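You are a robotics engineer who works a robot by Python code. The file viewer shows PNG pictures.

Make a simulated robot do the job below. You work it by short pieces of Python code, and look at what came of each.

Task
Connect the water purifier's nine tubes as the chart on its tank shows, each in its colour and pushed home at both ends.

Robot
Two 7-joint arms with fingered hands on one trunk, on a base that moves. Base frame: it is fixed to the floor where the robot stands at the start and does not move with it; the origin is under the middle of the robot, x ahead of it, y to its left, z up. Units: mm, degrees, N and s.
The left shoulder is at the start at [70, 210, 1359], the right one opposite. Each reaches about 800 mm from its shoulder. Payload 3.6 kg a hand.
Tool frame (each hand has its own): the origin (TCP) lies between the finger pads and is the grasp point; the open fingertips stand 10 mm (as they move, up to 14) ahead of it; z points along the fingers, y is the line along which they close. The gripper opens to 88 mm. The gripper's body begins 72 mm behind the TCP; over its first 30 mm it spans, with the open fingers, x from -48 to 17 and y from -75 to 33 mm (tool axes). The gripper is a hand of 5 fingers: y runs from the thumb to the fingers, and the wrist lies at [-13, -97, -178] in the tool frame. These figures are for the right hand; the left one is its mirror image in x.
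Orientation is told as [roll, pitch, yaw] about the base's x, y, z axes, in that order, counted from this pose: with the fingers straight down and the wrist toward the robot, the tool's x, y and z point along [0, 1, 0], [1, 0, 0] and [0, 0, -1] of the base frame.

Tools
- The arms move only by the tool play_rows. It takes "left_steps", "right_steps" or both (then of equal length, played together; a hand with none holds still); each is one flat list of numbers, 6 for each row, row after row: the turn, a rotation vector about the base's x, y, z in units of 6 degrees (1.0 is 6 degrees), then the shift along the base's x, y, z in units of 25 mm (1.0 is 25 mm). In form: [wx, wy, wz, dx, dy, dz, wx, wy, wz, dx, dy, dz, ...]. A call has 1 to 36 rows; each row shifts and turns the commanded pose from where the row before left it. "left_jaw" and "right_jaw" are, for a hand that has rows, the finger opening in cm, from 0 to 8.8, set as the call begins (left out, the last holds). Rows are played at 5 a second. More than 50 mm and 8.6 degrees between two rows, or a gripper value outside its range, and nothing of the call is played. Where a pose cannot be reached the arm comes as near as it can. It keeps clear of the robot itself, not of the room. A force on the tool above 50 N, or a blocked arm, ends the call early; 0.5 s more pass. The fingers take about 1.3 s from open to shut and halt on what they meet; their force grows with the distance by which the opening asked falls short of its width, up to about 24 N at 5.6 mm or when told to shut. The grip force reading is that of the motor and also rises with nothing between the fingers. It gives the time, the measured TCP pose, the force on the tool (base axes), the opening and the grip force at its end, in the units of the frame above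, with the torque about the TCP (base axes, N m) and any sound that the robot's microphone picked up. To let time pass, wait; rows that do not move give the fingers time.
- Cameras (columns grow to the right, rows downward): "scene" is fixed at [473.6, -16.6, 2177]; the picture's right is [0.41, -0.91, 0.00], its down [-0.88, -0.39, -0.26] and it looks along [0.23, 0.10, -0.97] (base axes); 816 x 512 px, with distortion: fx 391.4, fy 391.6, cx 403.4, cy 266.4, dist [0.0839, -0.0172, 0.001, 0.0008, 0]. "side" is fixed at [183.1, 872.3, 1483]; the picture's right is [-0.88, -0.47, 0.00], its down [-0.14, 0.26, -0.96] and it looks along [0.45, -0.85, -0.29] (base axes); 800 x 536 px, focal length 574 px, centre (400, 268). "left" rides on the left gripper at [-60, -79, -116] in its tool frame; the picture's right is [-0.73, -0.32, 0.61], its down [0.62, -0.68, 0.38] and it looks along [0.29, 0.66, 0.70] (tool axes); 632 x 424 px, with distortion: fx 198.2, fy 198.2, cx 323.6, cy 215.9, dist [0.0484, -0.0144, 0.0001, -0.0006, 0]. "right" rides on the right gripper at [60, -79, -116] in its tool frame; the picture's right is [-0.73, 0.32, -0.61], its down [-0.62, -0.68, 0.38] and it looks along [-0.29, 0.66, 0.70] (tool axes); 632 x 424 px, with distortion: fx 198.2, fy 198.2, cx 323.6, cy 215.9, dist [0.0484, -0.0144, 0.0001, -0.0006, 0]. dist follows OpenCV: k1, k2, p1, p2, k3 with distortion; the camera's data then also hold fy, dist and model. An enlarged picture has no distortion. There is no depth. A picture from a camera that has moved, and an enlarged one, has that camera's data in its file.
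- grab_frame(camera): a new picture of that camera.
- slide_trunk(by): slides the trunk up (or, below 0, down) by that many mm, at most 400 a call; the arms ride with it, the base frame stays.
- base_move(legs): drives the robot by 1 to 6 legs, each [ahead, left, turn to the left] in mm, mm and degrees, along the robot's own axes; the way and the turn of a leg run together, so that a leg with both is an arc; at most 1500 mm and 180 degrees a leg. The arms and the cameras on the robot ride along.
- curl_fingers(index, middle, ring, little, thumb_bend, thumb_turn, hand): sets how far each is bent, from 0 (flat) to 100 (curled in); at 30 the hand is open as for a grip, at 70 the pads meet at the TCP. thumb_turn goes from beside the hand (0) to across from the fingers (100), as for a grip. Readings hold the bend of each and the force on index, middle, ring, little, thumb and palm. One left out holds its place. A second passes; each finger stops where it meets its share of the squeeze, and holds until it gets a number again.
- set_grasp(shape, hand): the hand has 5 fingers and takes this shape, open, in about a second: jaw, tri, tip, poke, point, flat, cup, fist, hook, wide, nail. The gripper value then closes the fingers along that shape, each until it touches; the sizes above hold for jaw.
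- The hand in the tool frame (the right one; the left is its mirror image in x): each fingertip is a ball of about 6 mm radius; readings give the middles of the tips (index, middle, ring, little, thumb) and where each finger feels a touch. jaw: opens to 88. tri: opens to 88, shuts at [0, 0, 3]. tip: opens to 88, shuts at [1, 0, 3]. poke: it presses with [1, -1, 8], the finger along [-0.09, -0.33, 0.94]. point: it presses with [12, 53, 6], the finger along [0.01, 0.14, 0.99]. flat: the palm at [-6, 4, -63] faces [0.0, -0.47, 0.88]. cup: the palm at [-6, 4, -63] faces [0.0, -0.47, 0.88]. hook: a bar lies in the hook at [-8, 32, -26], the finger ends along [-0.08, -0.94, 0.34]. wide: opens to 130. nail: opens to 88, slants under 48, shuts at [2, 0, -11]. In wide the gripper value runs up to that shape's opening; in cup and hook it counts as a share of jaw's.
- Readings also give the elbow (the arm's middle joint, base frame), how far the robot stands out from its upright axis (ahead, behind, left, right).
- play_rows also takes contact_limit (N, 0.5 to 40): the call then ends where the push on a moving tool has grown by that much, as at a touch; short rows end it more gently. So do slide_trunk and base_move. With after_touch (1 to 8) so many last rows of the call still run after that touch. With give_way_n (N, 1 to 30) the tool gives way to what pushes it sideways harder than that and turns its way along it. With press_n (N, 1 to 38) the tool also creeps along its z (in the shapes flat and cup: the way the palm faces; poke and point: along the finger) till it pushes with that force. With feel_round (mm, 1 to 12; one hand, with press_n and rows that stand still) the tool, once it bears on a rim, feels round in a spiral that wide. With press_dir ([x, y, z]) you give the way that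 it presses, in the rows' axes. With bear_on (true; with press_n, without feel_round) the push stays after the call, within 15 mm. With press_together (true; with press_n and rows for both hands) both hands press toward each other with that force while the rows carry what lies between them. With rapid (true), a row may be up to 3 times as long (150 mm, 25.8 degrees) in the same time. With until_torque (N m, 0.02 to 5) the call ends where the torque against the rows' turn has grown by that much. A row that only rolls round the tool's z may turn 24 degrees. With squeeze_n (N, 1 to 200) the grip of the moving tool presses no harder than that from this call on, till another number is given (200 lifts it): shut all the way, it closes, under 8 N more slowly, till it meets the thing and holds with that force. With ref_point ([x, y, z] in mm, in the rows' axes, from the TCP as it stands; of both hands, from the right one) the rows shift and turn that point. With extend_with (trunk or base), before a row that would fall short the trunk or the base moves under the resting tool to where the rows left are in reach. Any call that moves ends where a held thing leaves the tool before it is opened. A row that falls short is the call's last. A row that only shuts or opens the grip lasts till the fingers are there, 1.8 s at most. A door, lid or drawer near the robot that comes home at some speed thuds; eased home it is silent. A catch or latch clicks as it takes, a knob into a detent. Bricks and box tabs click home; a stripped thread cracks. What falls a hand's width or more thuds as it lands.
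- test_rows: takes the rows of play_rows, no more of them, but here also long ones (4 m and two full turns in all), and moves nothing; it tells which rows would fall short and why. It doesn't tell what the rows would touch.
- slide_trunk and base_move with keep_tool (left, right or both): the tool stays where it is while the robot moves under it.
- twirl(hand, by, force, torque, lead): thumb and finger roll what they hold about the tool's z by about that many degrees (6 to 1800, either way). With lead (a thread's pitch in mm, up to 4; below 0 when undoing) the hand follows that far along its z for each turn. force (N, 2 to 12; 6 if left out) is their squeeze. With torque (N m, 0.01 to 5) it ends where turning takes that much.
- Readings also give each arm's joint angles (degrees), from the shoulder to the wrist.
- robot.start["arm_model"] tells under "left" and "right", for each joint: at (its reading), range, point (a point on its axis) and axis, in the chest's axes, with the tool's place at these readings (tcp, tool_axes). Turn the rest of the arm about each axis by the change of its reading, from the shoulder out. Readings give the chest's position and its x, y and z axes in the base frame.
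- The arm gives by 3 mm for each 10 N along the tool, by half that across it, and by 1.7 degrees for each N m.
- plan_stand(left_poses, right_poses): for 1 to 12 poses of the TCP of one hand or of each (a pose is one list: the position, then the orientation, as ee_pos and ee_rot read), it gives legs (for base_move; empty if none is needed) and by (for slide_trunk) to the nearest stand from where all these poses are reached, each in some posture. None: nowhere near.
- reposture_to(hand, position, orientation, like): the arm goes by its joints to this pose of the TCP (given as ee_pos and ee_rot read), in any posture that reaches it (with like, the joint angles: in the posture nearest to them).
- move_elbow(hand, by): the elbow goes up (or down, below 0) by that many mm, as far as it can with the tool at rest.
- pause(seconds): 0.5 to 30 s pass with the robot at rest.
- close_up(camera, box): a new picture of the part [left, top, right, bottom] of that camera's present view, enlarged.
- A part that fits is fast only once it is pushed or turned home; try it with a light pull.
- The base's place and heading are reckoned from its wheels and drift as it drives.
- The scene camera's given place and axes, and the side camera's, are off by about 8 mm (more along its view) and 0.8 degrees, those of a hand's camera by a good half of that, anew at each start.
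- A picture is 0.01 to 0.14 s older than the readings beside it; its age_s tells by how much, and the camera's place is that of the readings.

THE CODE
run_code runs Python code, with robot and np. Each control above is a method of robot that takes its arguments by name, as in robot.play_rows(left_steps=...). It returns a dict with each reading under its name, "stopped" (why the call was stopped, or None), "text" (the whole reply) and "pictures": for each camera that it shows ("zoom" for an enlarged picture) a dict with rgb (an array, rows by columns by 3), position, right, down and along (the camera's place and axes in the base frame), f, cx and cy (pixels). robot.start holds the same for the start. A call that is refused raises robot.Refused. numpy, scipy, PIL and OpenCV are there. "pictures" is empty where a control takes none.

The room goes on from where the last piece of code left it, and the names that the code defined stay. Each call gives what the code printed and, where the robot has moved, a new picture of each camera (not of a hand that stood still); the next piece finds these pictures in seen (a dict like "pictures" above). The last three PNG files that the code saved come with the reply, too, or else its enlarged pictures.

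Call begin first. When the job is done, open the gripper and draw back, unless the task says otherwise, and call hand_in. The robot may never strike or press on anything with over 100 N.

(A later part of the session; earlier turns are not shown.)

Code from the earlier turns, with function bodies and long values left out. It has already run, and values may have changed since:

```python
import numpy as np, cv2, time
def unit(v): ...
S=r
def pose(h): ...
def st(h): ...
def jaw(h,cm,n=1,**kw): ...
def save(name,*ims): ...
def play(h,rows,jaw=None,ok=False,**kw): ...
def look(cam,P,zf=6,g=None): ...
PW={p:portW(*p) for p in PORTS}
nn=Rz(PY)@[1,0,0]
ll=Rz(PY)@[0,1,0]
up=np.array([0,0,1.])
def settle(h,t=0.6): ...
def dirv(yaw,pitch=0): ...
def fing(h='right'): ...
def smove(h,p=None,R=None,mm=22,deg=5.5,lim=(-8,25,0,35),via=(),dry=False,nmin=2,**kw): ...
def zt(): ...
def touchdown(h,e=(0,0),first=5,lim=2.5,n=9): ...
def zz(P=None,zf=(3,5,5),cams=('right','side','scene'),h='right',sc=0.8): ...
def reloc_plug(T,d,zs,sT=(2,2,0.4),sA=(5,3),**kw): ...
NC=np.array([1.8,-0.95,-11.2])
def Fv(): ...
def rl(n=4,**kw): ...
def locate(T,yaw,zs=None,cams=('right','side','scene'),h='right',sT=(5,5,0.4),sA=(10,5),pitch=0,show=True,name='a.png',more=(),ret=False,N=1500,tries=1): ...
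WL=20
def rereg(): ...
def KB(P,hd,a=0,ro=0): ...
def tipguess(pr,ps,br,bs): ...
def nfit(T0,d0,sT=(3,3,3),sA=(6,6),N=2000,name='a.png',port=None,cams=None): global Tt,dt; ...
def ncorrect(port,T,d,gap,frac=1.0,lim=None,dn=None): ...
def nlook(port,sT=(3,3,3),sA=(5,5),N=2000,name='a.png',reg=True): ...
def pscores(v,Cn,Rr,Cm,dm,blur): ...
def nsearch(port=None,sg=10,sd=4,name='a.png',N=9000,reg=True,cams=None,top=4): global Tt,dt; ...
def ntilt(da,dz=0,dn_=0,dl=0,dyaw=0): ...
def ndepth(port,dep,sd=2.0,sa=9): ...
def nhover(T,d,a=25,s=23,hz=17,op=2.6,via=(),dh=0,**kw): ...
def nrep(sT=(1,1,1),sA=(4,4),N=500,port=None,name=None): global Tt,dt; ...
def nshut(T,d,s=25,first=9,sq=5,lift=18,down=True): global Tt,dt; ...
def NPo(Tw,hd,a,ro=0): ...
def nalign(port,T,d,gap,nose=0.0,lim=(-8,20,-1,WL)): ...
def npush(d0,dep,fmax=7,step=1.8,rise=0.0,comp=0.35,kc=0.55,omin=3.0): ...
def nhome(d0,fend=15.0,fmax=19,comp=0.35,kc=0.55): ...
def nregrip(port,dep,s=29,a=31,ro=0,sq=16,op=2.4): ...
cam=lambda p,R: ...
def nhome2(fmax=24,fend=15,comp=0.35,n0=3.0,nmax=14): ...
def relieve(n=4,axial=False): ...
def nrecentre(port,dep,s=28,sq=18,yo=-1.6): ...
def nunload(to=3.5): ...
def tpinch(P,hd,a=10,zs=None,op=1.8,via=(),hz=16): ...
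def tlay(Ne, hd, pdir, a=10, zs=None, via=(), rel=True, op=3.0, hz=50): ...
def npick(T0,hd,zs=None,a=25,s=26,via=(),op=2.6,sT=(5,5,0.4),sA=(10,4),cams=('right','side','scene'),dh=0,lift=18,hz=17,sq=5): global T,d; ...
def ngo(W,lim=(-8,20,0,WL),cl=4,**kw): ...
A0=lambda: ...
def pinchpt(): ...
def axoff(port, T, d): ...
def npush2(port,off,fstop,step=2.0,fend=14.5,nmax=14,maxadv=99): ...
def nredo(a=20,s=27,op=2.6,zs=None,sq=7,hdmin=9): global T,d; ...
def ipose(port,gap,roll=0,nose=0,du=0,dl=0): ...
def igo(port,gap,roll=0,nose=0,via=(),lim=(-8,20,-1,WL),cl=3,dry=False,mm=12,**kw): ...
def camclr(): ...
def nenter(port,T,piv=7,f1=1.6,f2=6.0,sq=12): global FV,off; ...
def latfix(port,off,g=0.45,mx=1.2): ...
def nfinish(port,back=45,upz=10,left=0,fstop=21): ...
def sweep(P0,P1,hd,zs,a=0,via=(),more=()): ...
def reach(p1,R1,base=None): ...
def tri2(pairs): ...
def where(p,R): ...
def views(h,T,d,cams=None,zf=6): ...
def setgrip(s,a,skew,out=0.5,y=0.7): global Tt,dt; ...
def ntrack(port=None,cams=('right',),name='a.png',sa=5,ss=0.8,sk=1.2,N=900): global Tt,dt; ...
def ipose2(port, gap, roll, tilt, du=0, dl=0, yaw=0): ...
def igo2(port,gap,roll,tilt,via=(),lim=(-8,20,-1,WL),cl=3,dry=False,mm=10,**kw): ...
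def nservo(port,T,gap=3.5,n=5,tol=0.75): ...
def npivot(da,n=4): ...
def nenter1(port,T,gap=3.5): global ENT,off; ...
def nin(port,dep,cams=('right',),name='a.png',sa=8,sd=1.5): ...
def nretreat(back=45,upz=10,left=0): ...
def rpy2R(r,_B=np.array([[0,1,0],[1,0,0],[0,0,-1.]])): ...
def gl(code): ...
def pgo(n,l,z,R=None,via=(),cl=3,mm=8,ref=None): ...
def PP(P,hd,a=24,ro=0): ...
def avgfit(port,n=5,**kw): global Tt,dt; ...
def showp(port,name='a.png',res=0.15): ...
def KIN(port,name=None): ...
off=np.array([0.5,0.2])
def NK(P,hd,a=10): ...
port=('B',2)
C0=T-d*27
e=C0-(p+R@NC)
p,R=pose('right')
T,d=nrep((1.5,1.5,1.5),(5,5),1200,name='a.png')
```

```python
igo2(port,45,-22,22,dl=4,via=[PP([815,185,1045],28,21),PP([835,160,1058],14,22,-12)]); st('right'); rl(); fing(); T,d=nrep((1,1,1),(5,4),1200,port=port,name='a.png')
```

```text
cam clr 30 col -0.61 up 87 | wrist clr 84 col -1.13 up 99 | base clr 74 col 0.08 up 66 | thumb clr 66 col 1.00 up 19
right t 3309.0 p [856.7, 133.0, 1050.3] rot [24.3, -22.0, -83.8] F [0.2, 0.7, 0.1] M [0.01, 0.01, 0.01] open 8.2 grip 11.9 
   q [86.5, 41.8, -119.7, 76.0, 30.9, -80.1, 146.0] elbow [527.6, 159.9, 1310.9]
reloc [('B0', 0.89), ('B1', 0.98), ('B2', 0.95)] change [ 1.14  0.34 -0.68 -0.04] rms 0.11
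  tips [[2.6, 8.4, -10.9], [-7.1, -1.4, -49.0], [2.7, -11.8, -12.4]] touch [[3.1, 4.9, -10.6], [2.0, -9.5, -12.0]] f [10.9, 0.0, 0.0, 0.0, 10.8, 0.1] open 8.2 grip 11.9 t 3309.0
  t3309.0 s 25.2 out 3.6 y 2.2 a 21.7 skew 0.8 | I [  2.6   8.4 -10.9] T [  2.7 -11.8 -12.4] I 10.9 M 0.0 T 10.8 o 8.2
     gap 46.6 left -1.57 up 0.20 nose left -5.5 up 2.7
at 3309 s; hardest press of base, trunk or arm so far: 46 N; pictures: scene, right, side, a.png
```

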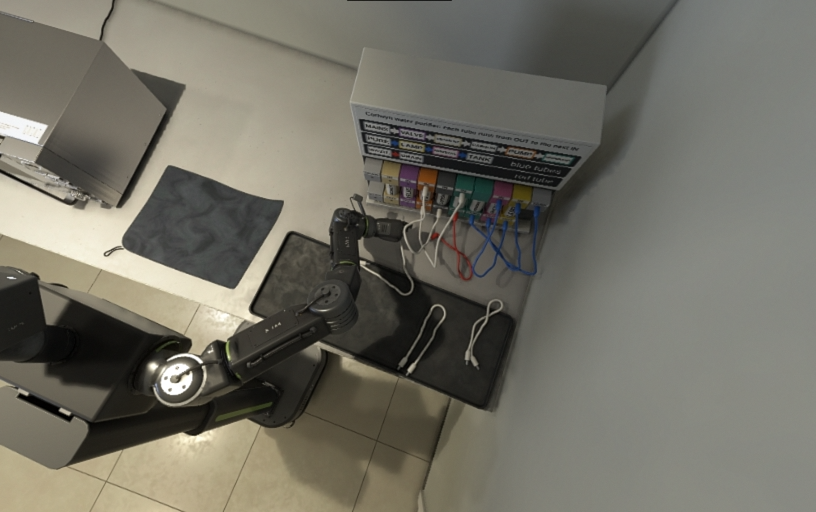

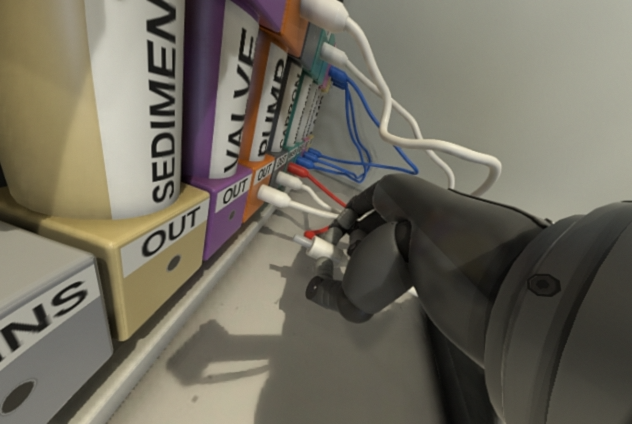

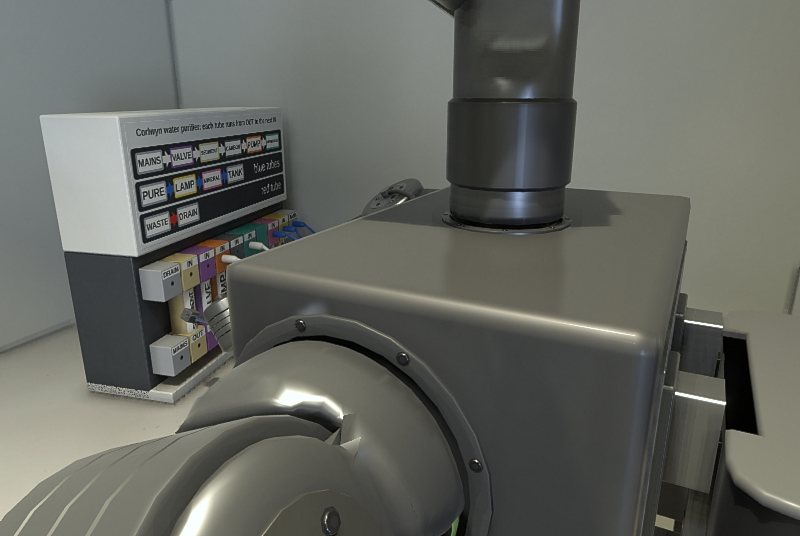

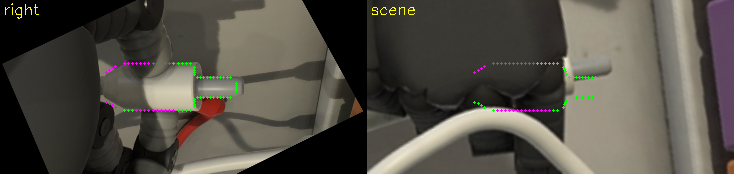

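```python
setgrip(25,8,-6,out=2,y=1.8); T,d=nrep((1,1,1),(7,4),3000,port=port,name=None); T,d=nrep((0.7,0.7,0.7),(3,3),800,port=port,name=None); showp(port)
```

```text
t3309.0 s 26.5 out 1.7 y 0.8 a 12.2 skew -4.9 | I [  2.6   8.4 -10.9] T [  2.7 -11.8 -12.4] I 10.9 M 0.0 T 10.8 o 8.2
     gap 45.0 left 4.45 up 4.55 nose left 3.4 up 9.3
  t3309.0 s 26.5 out 1.8 y 0.8 a 11.8 skew -5.1 | I [  2.6   8.4 -10.9] T [  2.7 -11.8 -12.4] I 10.9 M 0.0 T 10.8 o 8.2
     gap 45.1 left 4.55 up 4.63 nose left 3.8 up 9.6
at 3309 s; hardest press of base, trunk or arm so far: 46 N; pictures: a.png
```

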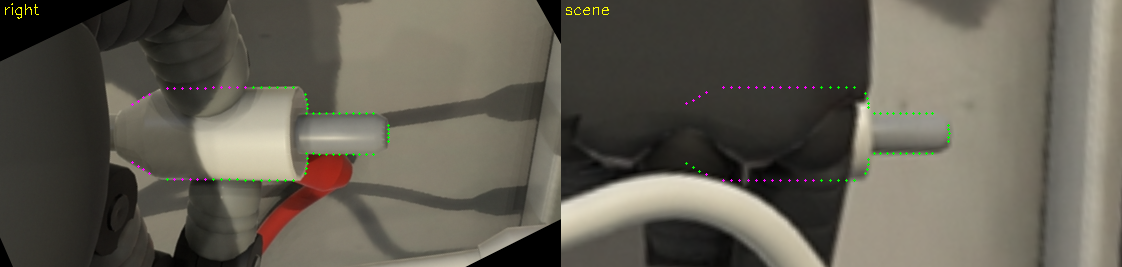

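```python
igo2(port,28,-23,20,mm=8); rl(); T,d=avgfit(port,n=3)
igo2(port,9,-23,20,mm=6); T,d=avgfit(port,n=3); showp(port); st('right')
save('b.png',*zz(PW['B',0]+[-10,10,70],zf=(4,6),cams=('side','scene'),sc=0.95))
```

```text
cam clr 12 col -0.50 up 82 | wrist clr 65 col -1.04 up 97 | base clr 57 col 0.18 up 64 | thumb clr 51 col 1.12 up 17
reloc [('B1', 0.96)] change [-0.36  0.4  -0.46 -0.  ] rms 0.00
  spread [0.01 0.01 0.01] Tt [26.88 -2.91 -4.33] a 11.8 skew -5.5 | gap 28.4 left 0.23 up 0.45 nose left 3.4 up 7.4
   cam clr -9 col -0.51 up 82 | wrist clr 44 col -1.07 up 97 | base clr 37 col 0.17 up 64 | thumb clr 30 col 1.11 up 17
Traceback (most recent call last):
  File "code586", line 2, in <module>
    igo2(port,9,-23,20,mm=6); T,d=avgfit(port,n=3); showp(port); st('right')
    ~~~~^^^^^^^^^^^^^^^^^^^^
  File "code509", line 19, in igo2
    p1,R1=ipose2(port,gap,roll,tilt,**kw); print('  ',where(p1,R1)); r=smove('right',p1,R1,via=via,lim=lim,contact_limit=cl,ok=True,dry=dry,mm=mm,deg=4)
                                                                       ~~~~~^^^^^^^^^^^^^^^^^^^^^^^^^^^^^^^^^^^^^^^^^^^^^^^^^^^^^^^^^^^^^^^^^^^^^^^^^^^^
  File "code66", line 16, in smove
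    if (mn<np.array(lim)).any(): raise Halt('predicted clearance %s elbow %s'%(mn,E))
                                 ^^^^^^^^^^^^^^^^^^^^^^^^^^^^^^^^^^^^^^^^^^^^^^^^^^^^
Halt: predicted clearance [ 58.35  90.73  -9.07 382.9 ] elbow [ 554.2   198.92 1295.34]
at 3311 s; hardest press of base, trunk or arm so far: 46 N; pictures: scene, right, side, 8169_zoom.png, 8171_zoom.png, 8173_zoom.png
```

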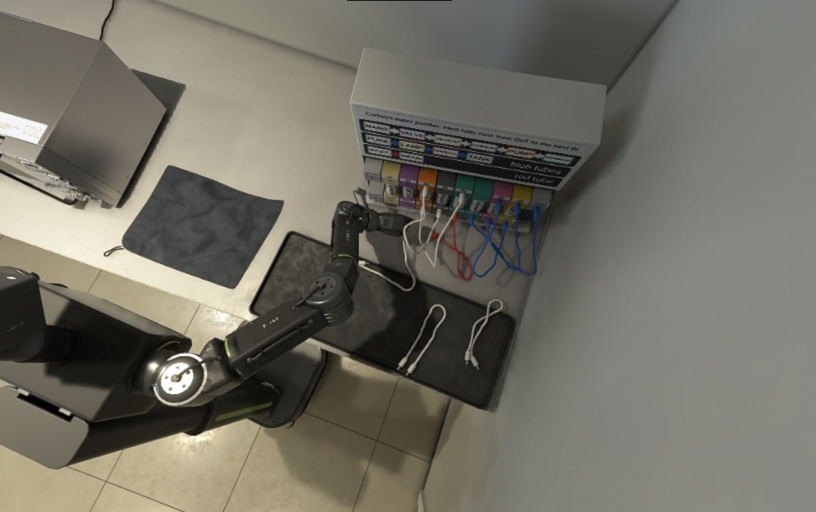

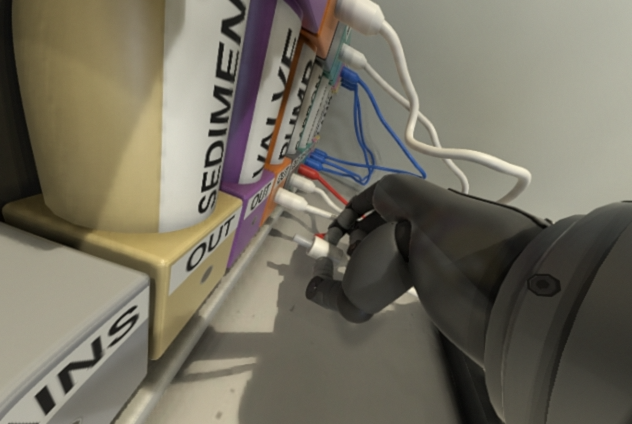

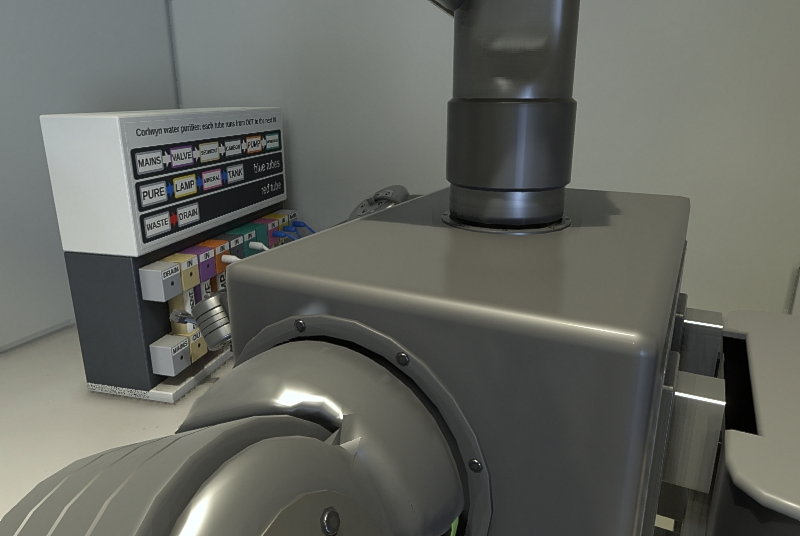

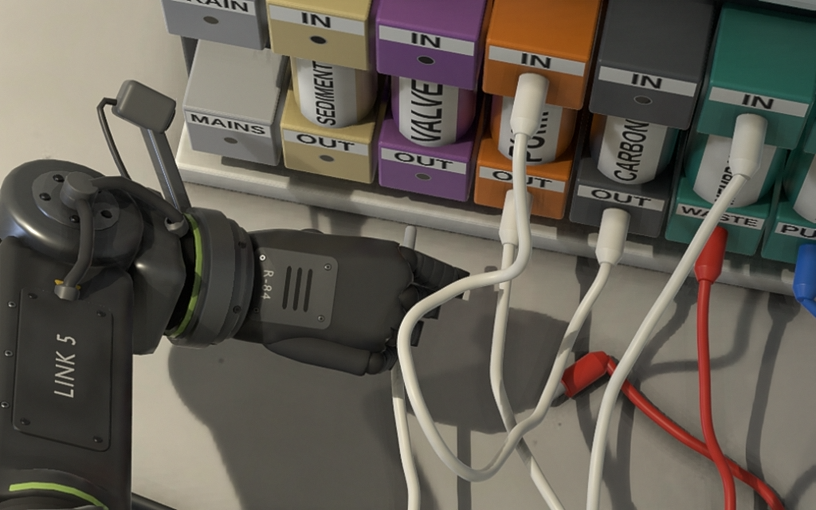

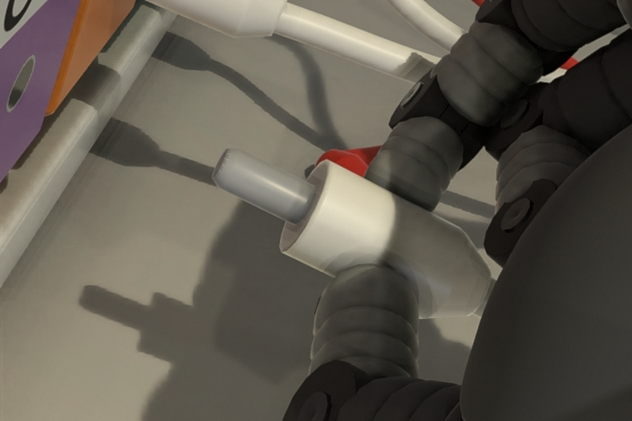

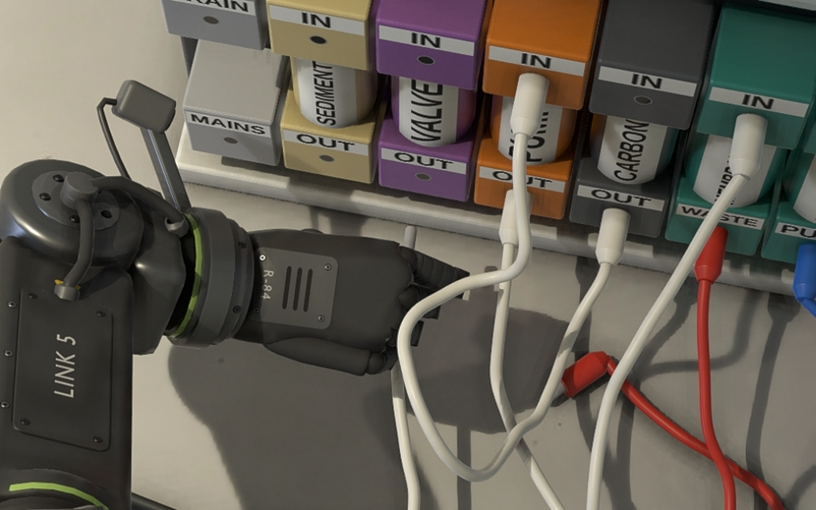

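```python
LV=(-8,20,-35,WL)
igo2(port,9,-23,20,mm=6,lim=LV); T,d=avgfit(port,n=3); showp(port); st('right')
save('b.png',*zz(PW['B',0]+[-10,10,70],zf=(6,6),cams=('side','scene'),sc=0.95))
```

```text
cam clr -9 col -0.51 up 82 | wrist clr 44 col -1.07 up 97 | base clr 37 col 0.17 up 64 | thumb clr 30 col 1.11 up 17
  spread [0.03 0.03 0.06] Tt [27.87 -4.32 -6.36] a 7.8 skew -8.2 | gap 7.8 left 0.77 up 2.64 nose left 7.5 up 10.0
right t 3313.2 p [894.2, 135.9, 1047.6] rot [22.3, -22.9, -83.9] F [0.0, 0.8, -0.3] M [0.02, -0.01, 0.0] open 7.6 grip 12.4 
   q [83.4, 33.7, -117.3, 60.4, 34.0, -76.0, 139.4] elbow [551.1, 198.2, 1295.6]
at 3313 s; hardest press of base, trunk or arm so far: 46 N; pictures: scene, right, side, a.png, b.png
```

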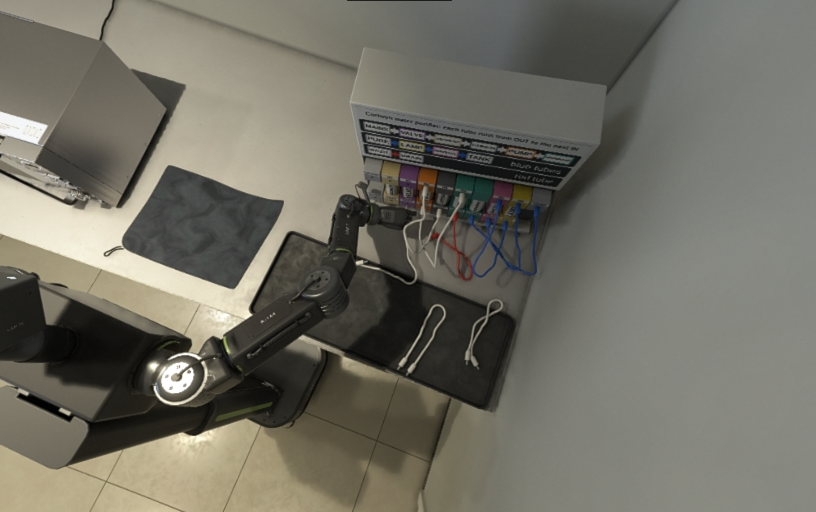

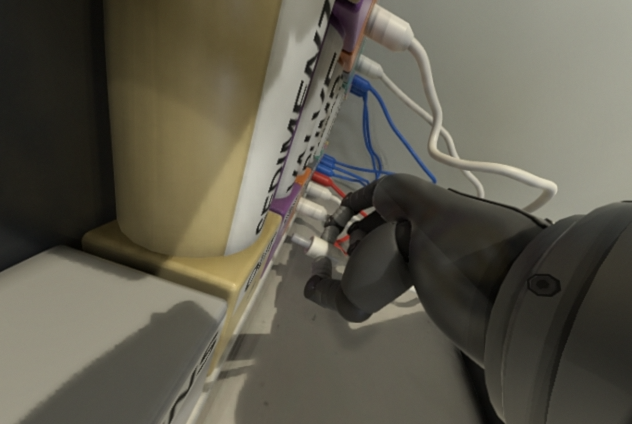

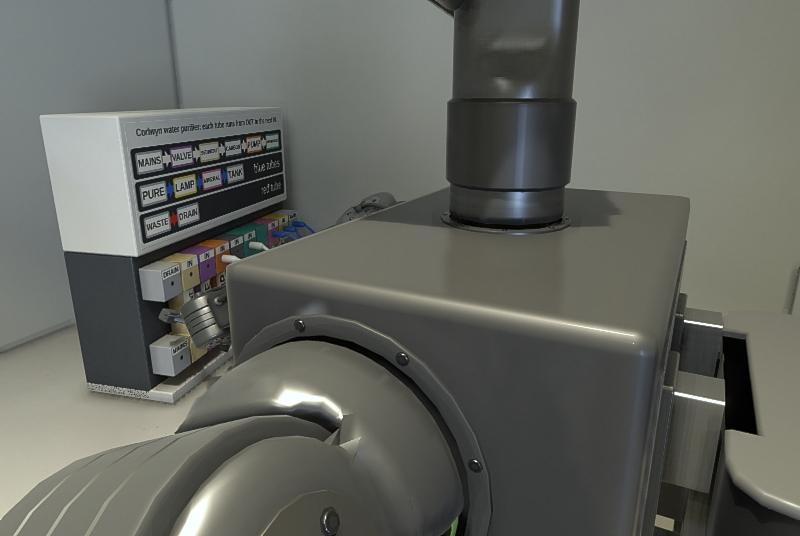

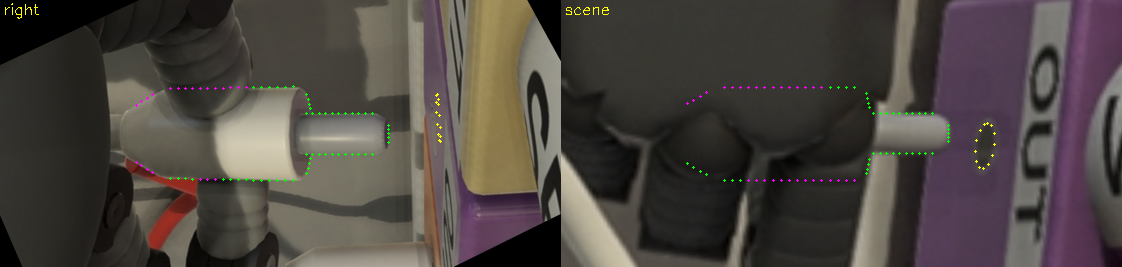

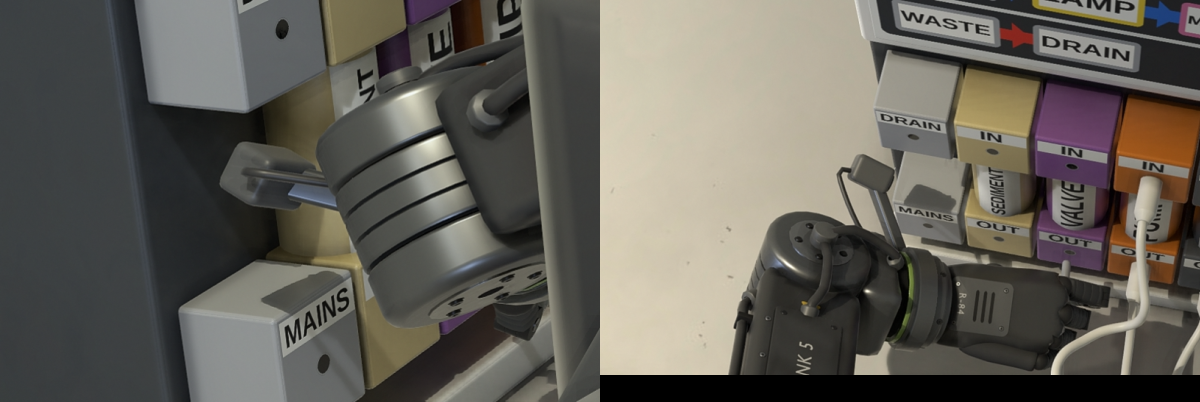

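```python
def TRACK(port,name=None): return nrep((0.5,0.5,0.5),(2,2),500,port=port,name=name)
T,d=nservo(port,T,3.2,tol=0.7); showp(port,'b.png'); TRACK=KIN
nenter1(port,T,3.2); fing(); T,d=nin(port,4,cams=('right','scene'))
```

```text
t3314.7 s 25.7 out -0.1 y 0.2 a 13.4 skew -1.6 | I [ 5.1  8.3 -9.8] T [  2.4 -13.3 -11.6] I 10.6 M 0.1 T 10.6 o 7.6
     gap 3.2 left -0.58 up -0.32 nose left -0.8 up 7.6
  kin gap 3.2 left -0.58 up -0.32 I 10.6 M 0.1 T 10.6 o 7.6
  off [ 0.16 -0.18] cur [ 0.52 -3.56] cam -12.8
  dep 2.6 (l0.3 u-3.6) [-0.08 -0.33 -0.39] I 10.4 M 0.0 T 10.7 o 7.6 cam -17.8
  dep 3.2 (l-0.2 u-1.5) [-1.25  0.62 -1.01] I 10.3 M 0.0 T 11.2 o 7.5 cam -19.0
  dep 2.9 (l-0.3 u-0.9) [-2.13  0.74 -1.56] I 10.3 M 0.0 T 11.1 o 7.5 cam -18.7
  tips [[5.1, 8.3, -9.8], [-7.1, -1.4, -49.0], [2.6, -13.8, -11.8]] touch [[4.1, 5.2, -10.7], [2.6, -8.3, -10.4]] f [10.4, 0.0, 0.1, 0.0, 11.1, 0.1] open 7.5 grip 12.1 t 3318.3
  depth 1.9 nose left -11.6 up -5.6 | pinch n -22.6 l -0.1 u -1.3 | off [-3.76 -4.9 ] [-0.55  0.38 -0.94]
at 3318 s; hardest press of base, trunk or arm so far: 46 N; pictures: scene, right, side, b.png, a.png
```

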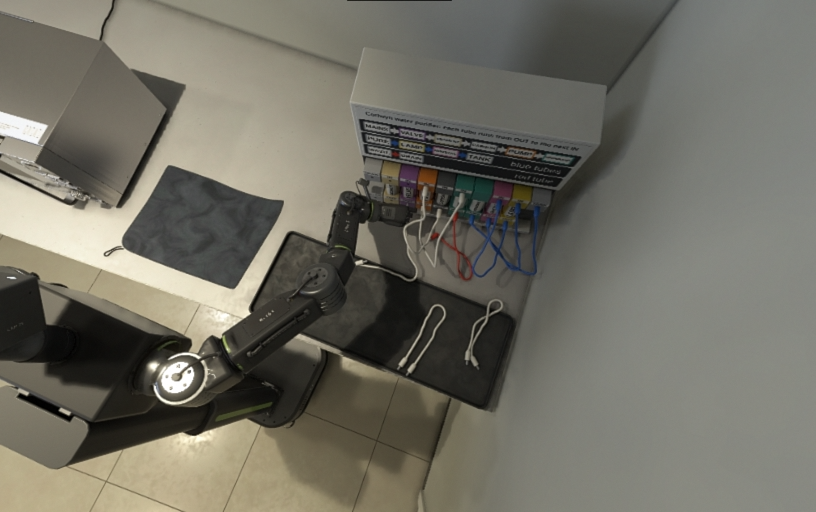

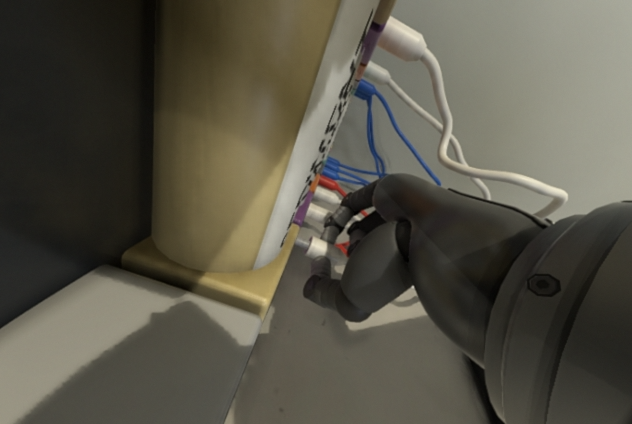

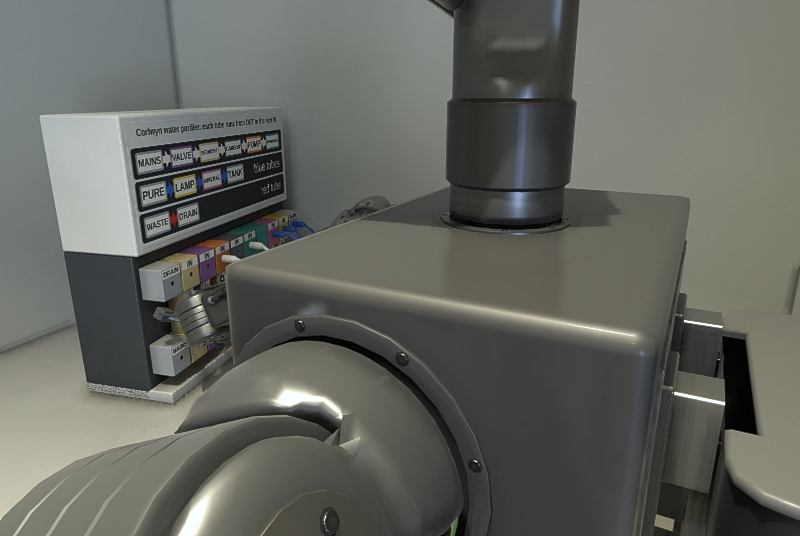

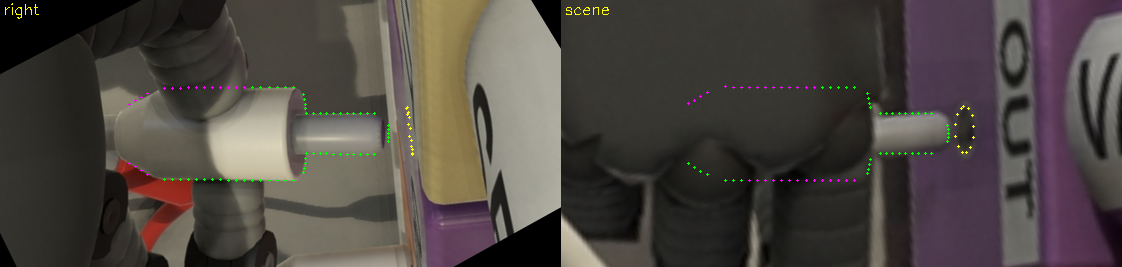

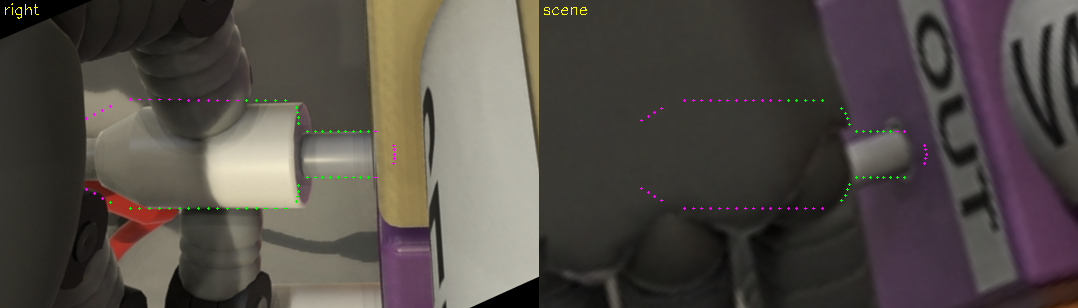

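```python
npivot(4); print(npush2(port,off,6.5,step=1.6,maxadv=5.5),camclr()); fing()
save('a.png',look('right',PW[port]-nn*14,6),look('scene',PW[port]-nn*14,12))
```

```text
pivot F [-0.73  0.94 -1.62] I 10.2 M 0.0 T 12.1 o 7.1 [10.2, 0.0, 0.0, 0.1, 12.1, 0.0] tilt 23.9
c1.6 n-21.5 (l1.2 u0.9) Fn -2.1 Fl 1.9 Fu -2.2 I 10.1 M 0.0 T 12.8 o 7.1
c3.2 n-19.9 (l-0.3 u0.4) Fn -4.3 Fl 2.5 Fu -2.7 I 10.3 M 0.1 T 13.3 o 7.2
c4.8 n-20.0 (l-1.2 u-0.2) Fn -6.6 Fl 2.1 Fu -2.2 I 10.4 M 0.1 T 13.3 o 7.3
force [10.4, 0.1, 0.0, 0.0, 13.3, 0.1]
force -13.883595364632434
  tips [[4.0, 7.7, -10.3], [-7.1, -1.4, -49.0], [1.7, -12.5, -10.5]] touch [[3.1, 5.5, -11.6], [3.1, -8.8, -11.0]] f [10.4, 0.1, 0.0, 0.0, 13.3, 0.1] open 7.3 grip 11.8 t 3322.7
at 3323 s; hardest press of base, trunk or arm so far: 46 N; pictures: scene, right, side, a.png
```

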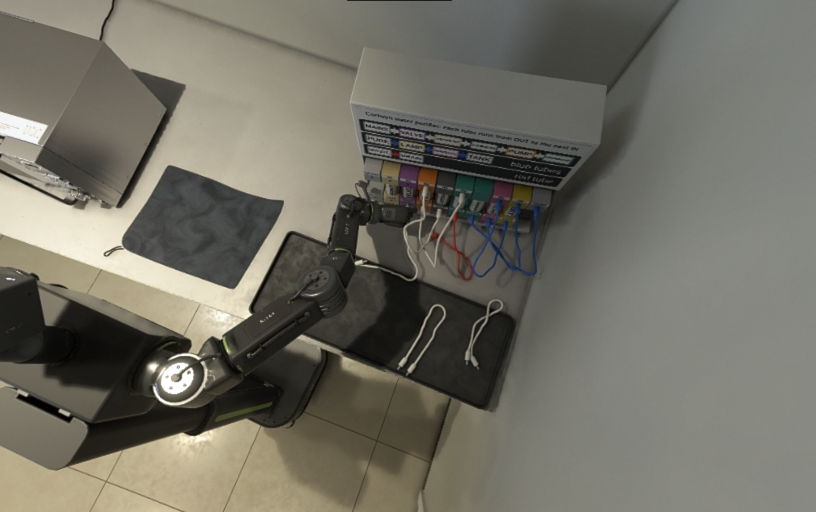

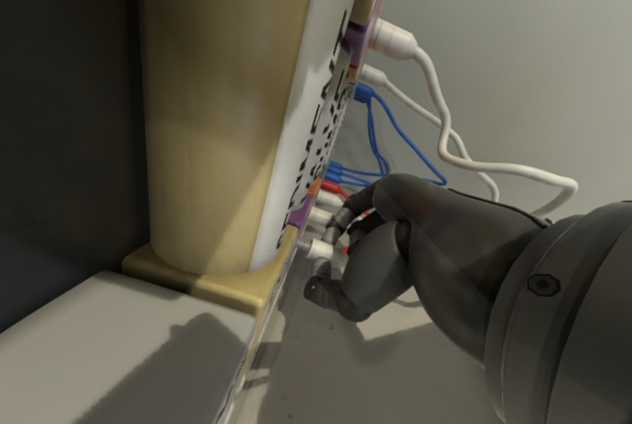

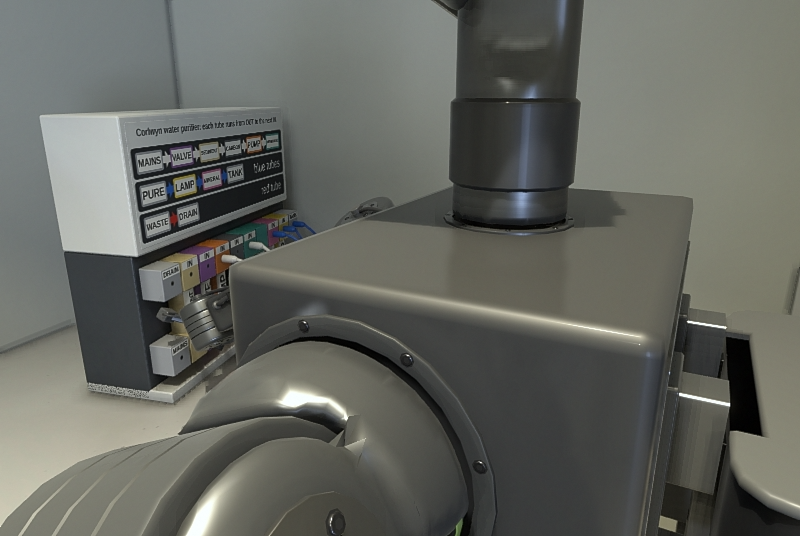

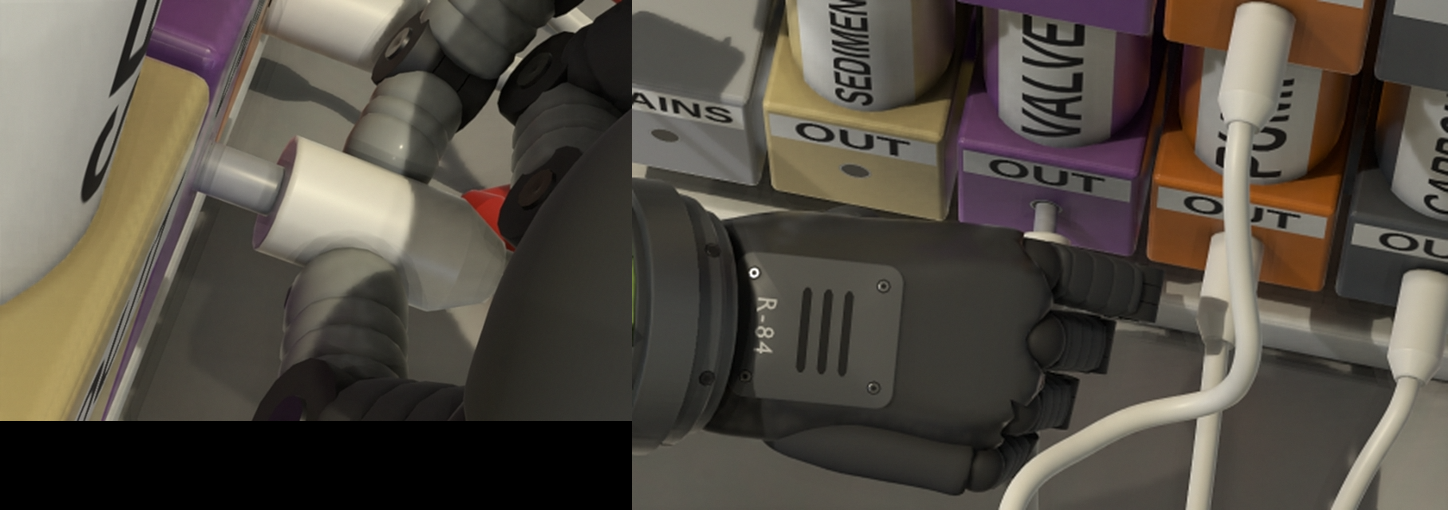

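```python
def nretreat(back=45,upz=10,left=0):
    p,R=pose('right'); u=-unit(R[:,2]-nn*(R[:,2]@nn))
    smove('right',p+u*22+up*upz-nn*back+ll*left,R,via=[(p+u*10-nn*3,R),(p+u*20-nn*22,R)],mm=8,lim=LV,contact_limit=3,ok=True); settle('right',0.5)
off=off+[0.6,-0.6]; print(nfinish(port,back=50,upz=5,left=15))
```

```text
c2.0 n-19.3 (l-1.3 u0.9) Fn -6.9 Fl 2.3 Fu -2.5 I 16.5 M 0.0 T 19.5 o 7.4
c4.0 n-18.1 (l-1.2 u2.1) Fn -7.5 Fl 2.2 Fu -1.7 I 16.4 M 0.0 T 20.0 o 7.4
c6.0 n-18.8 (l-2.0 u1.8) Fn -10.7 Fl 1.5 Fu -0.3 I 17.9 M 0.0 T 19.8 o 7.5
c8.0 n-16.4 (l0.6 u2.1) Fn -13.4 Fl 0.7 Fu 0.0 I 18.7 M 0.1 T 19.7 o 7.6
c10.0 n-16.6 (l-0.7 u0.8) Fn -16.4 Fl 1.1 Fu 0.6 I 18.7 M 0.0 T 20.0 o 7.9
c12.0 n-16.4 (l-1.7 u0.1) Fn -17.6 Fl 1.4 Fu 0.9 I 20.5 M 0.0 T 21.1 o 8.0
c14.0 n-15.5 (l0.2 u0.3) Fn -18.4 Fl 0.3 Fu 2.5 I 21.2 M 0.0 T 21.3 o 8.0
c16.0 n-14.4 (l-0.8 u0.0) Fn -20.1 Fl -0.2 Fu 2.1 I 21.2 M 0.0 T 21.6 o 8.0
c18.0 n-13.6 (l-0.6 u-1.4) Fn -21.5 Fl 0.4 Fu 2.6 I 19.7 M 0.1 T 21.3 o 8.0
force [19.4, 0.1, 0.0, 0.0, 20.6, 0.1]
force
at 3333 s; hardest press of base, trunk or arm so far: 46 N; pictures: scene, right, side, b.png
```

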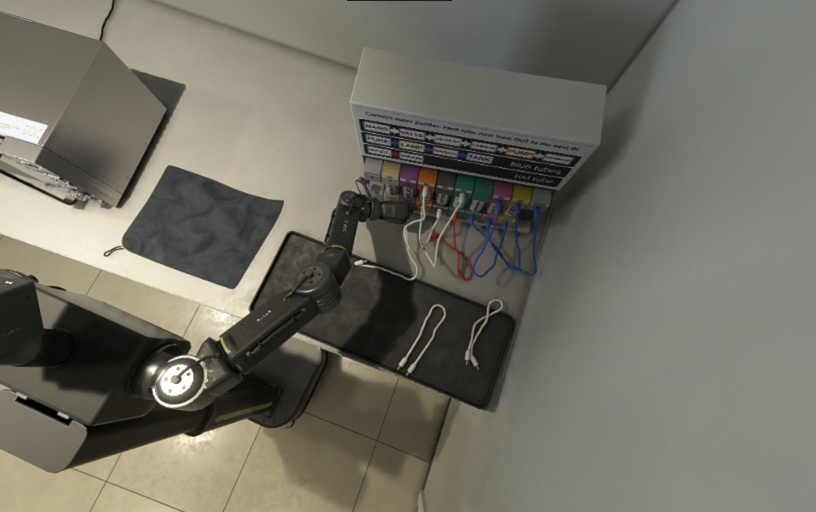

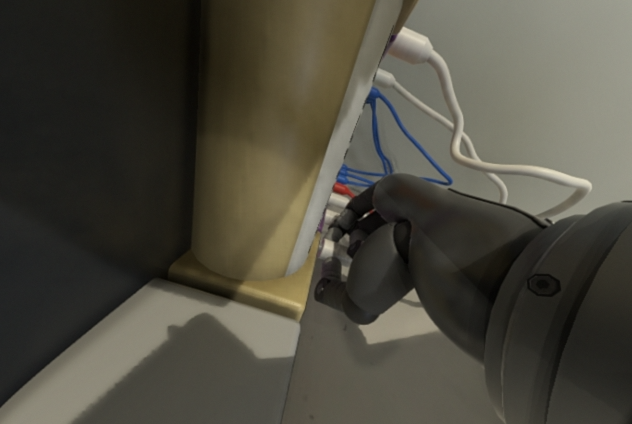

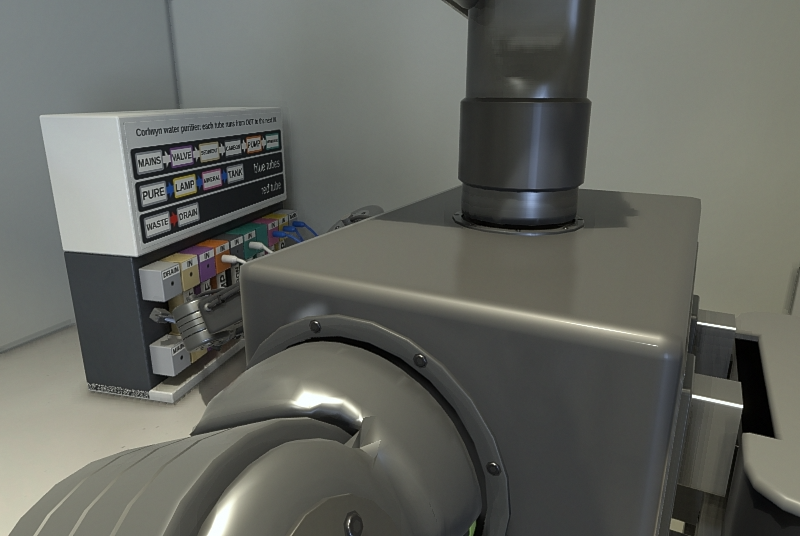

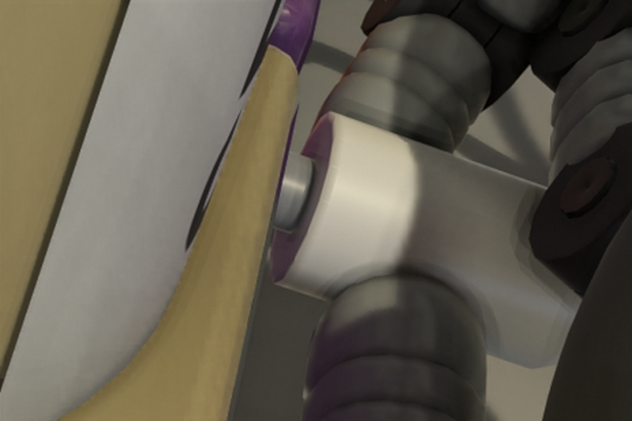

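```python
fing(); nunload(); T,d=nin(port,9,cams=('right','scene'),sa=4); fing(); st('right')
save('b.png',look('right',PW[port]-nn*14,6),look('scene',PW[port]-nn*14,12))
```

```text
tips [[2.6, 9.3, -10.6], [-7.1, -1.4, -49.0], [-3.4, -9.4, -14.3]] touch [[2.7, 6.0, -11.9], [-2.9, -7.0, -13.9]] f [19.4, 0.1, 0.0, 0.0, 20.6, 0.1] open 8.0 grip 19.5 t 3332.5
  unloaded [-2.98 -1.9   3.22]
  depth 6.9 nose left 1.0 up 4.1 | pinch n -16.0 l 1.1 u -1.2 | off [ 1.78 -1.19] [-2.98 -1.9   3.22]
  tips [[2.6, 9.3, -10.6], [-7.1, -1.4, -49.0], [-0.8, -10.3, -13.3]] touch [[3.7, 6.4, -10.8], [-0.6, -7.1, -14.0]] f [20.5, 0.1, 0.0, 0.0, 18.8, 0.0] open 7.4 grip 20.1 t 3334.3
right t 3334.3 p [913.2, 143.0, 1047.2] rot [26.5, -23.2, -84.4] F [-1.6, -2.6, 3.6] M [0.05, 0.02, 0.01] open 7.4 grip 20.1 
   q [82.5, 30.2, -118.7, 54.6, 33.2, -72.0, 142.4] elbow [559.5, 214.4, 1290.9]
at 3334 s; hardest press of base, trunk or arm so far: 46 N; pictures: scene, right, side, a.png, b.png
```

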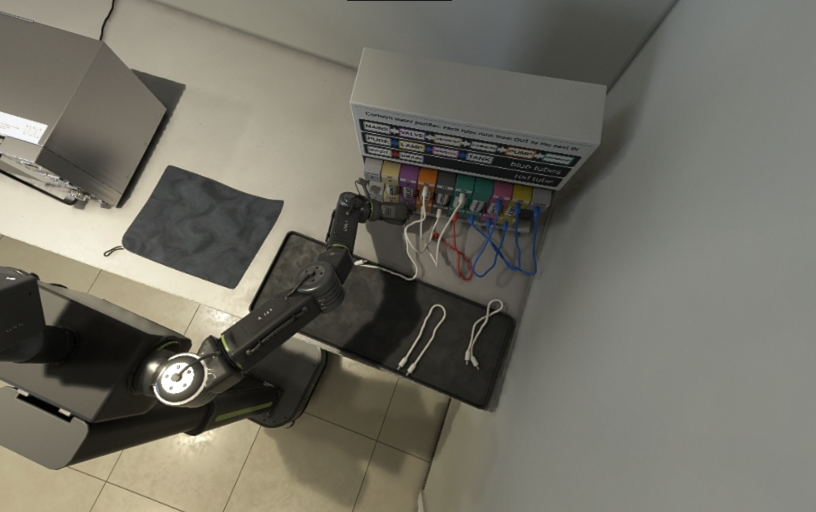

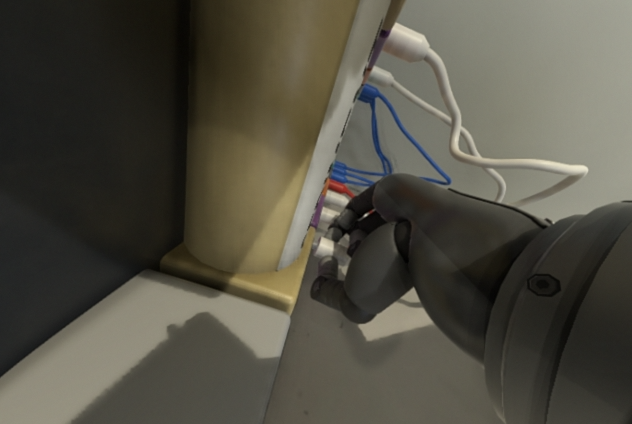

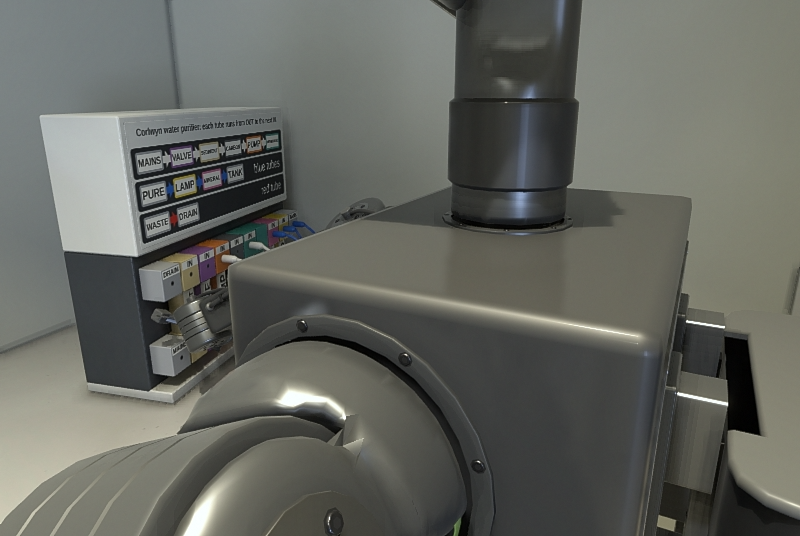

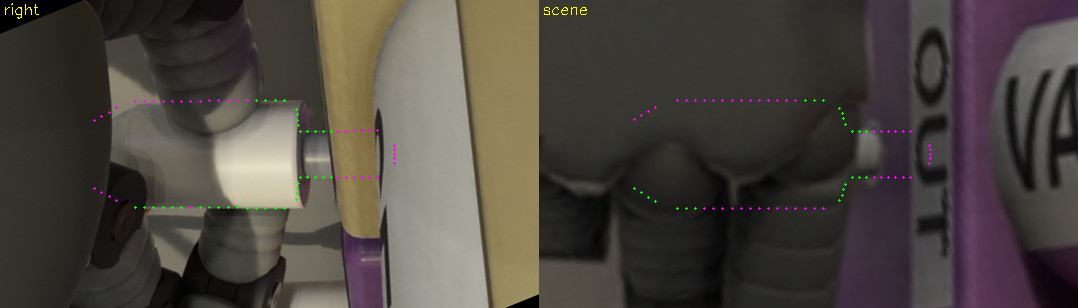

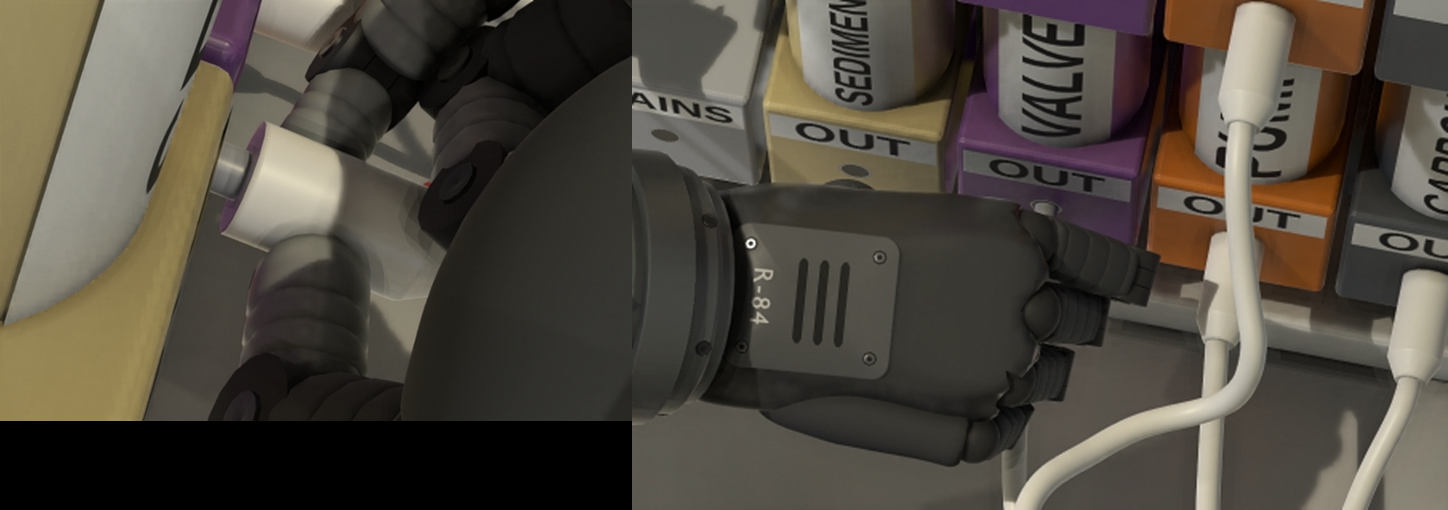

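```python
play('right',[[0,0,0,*((-ll*0.6+up*1.3)/25)]]+[[0]*6]*3,ok=True); print(Fv())
jaw('right',2.0,4); fing(); print(Fv())
p,R=pose('right'); e=PW[port]+nn*(7.5-29.5)-(p+R@NC); print('move',e@nn,e@ll,e[2])
play('right',[[0,0,0,*(e/50)]]*2+[[0]*6]*3,contact_limit=3,ok=True); p,R=pose('right'); e=PW[port]+nn*(7.5-29.5)-(p+R@NC); print('rest',e@nn,e@ll,e[2]); fing()
T,d=nin(port,7.5,cams=('right',),sa=3)
```

```text
[-2.79 -0.52  2.79]
  tips [[1.8, 16.1, -11.3], [-6.7, -3.9, -38.7], [2.6, -16.5, -11.1]] touch [[-10.1, 3.9, -19.6]] f [0.0, 7.6, 0.1, 0.0, 0.1, 0.0] open 21.1 grip 0.0 t 3337.7
[-1.68  2.25  4.05]
move -8.376320371309985 -4.14477595696494 -0.8263195496156186
rest 0.09052012676131635 3.9295792176114537 3.261057520028544
  tips [[1.8, 16.1, -11.3], [-6.9, -2.5, -37.5], [2.6, -16.5, -11.1]] touch [[-7.0, -1.3, -20.7], [3.5, -10.7, -12.4]] f [0.1, 2.7, 0.0, 0.0, 0.5, 0.0] open 20.8 grip 0.1 t 3339.3
  depth 6.7 nose left -5.9 up 2.1 | pinch n -21.8 l -4.6 u -2.8 | off [-6.88 -2.06] [-1.29 -0.25  2.03]
at 3339 s; hardest press of base, trunk or arm so far: 46 N; pictures: scene, right, side, a.png
```

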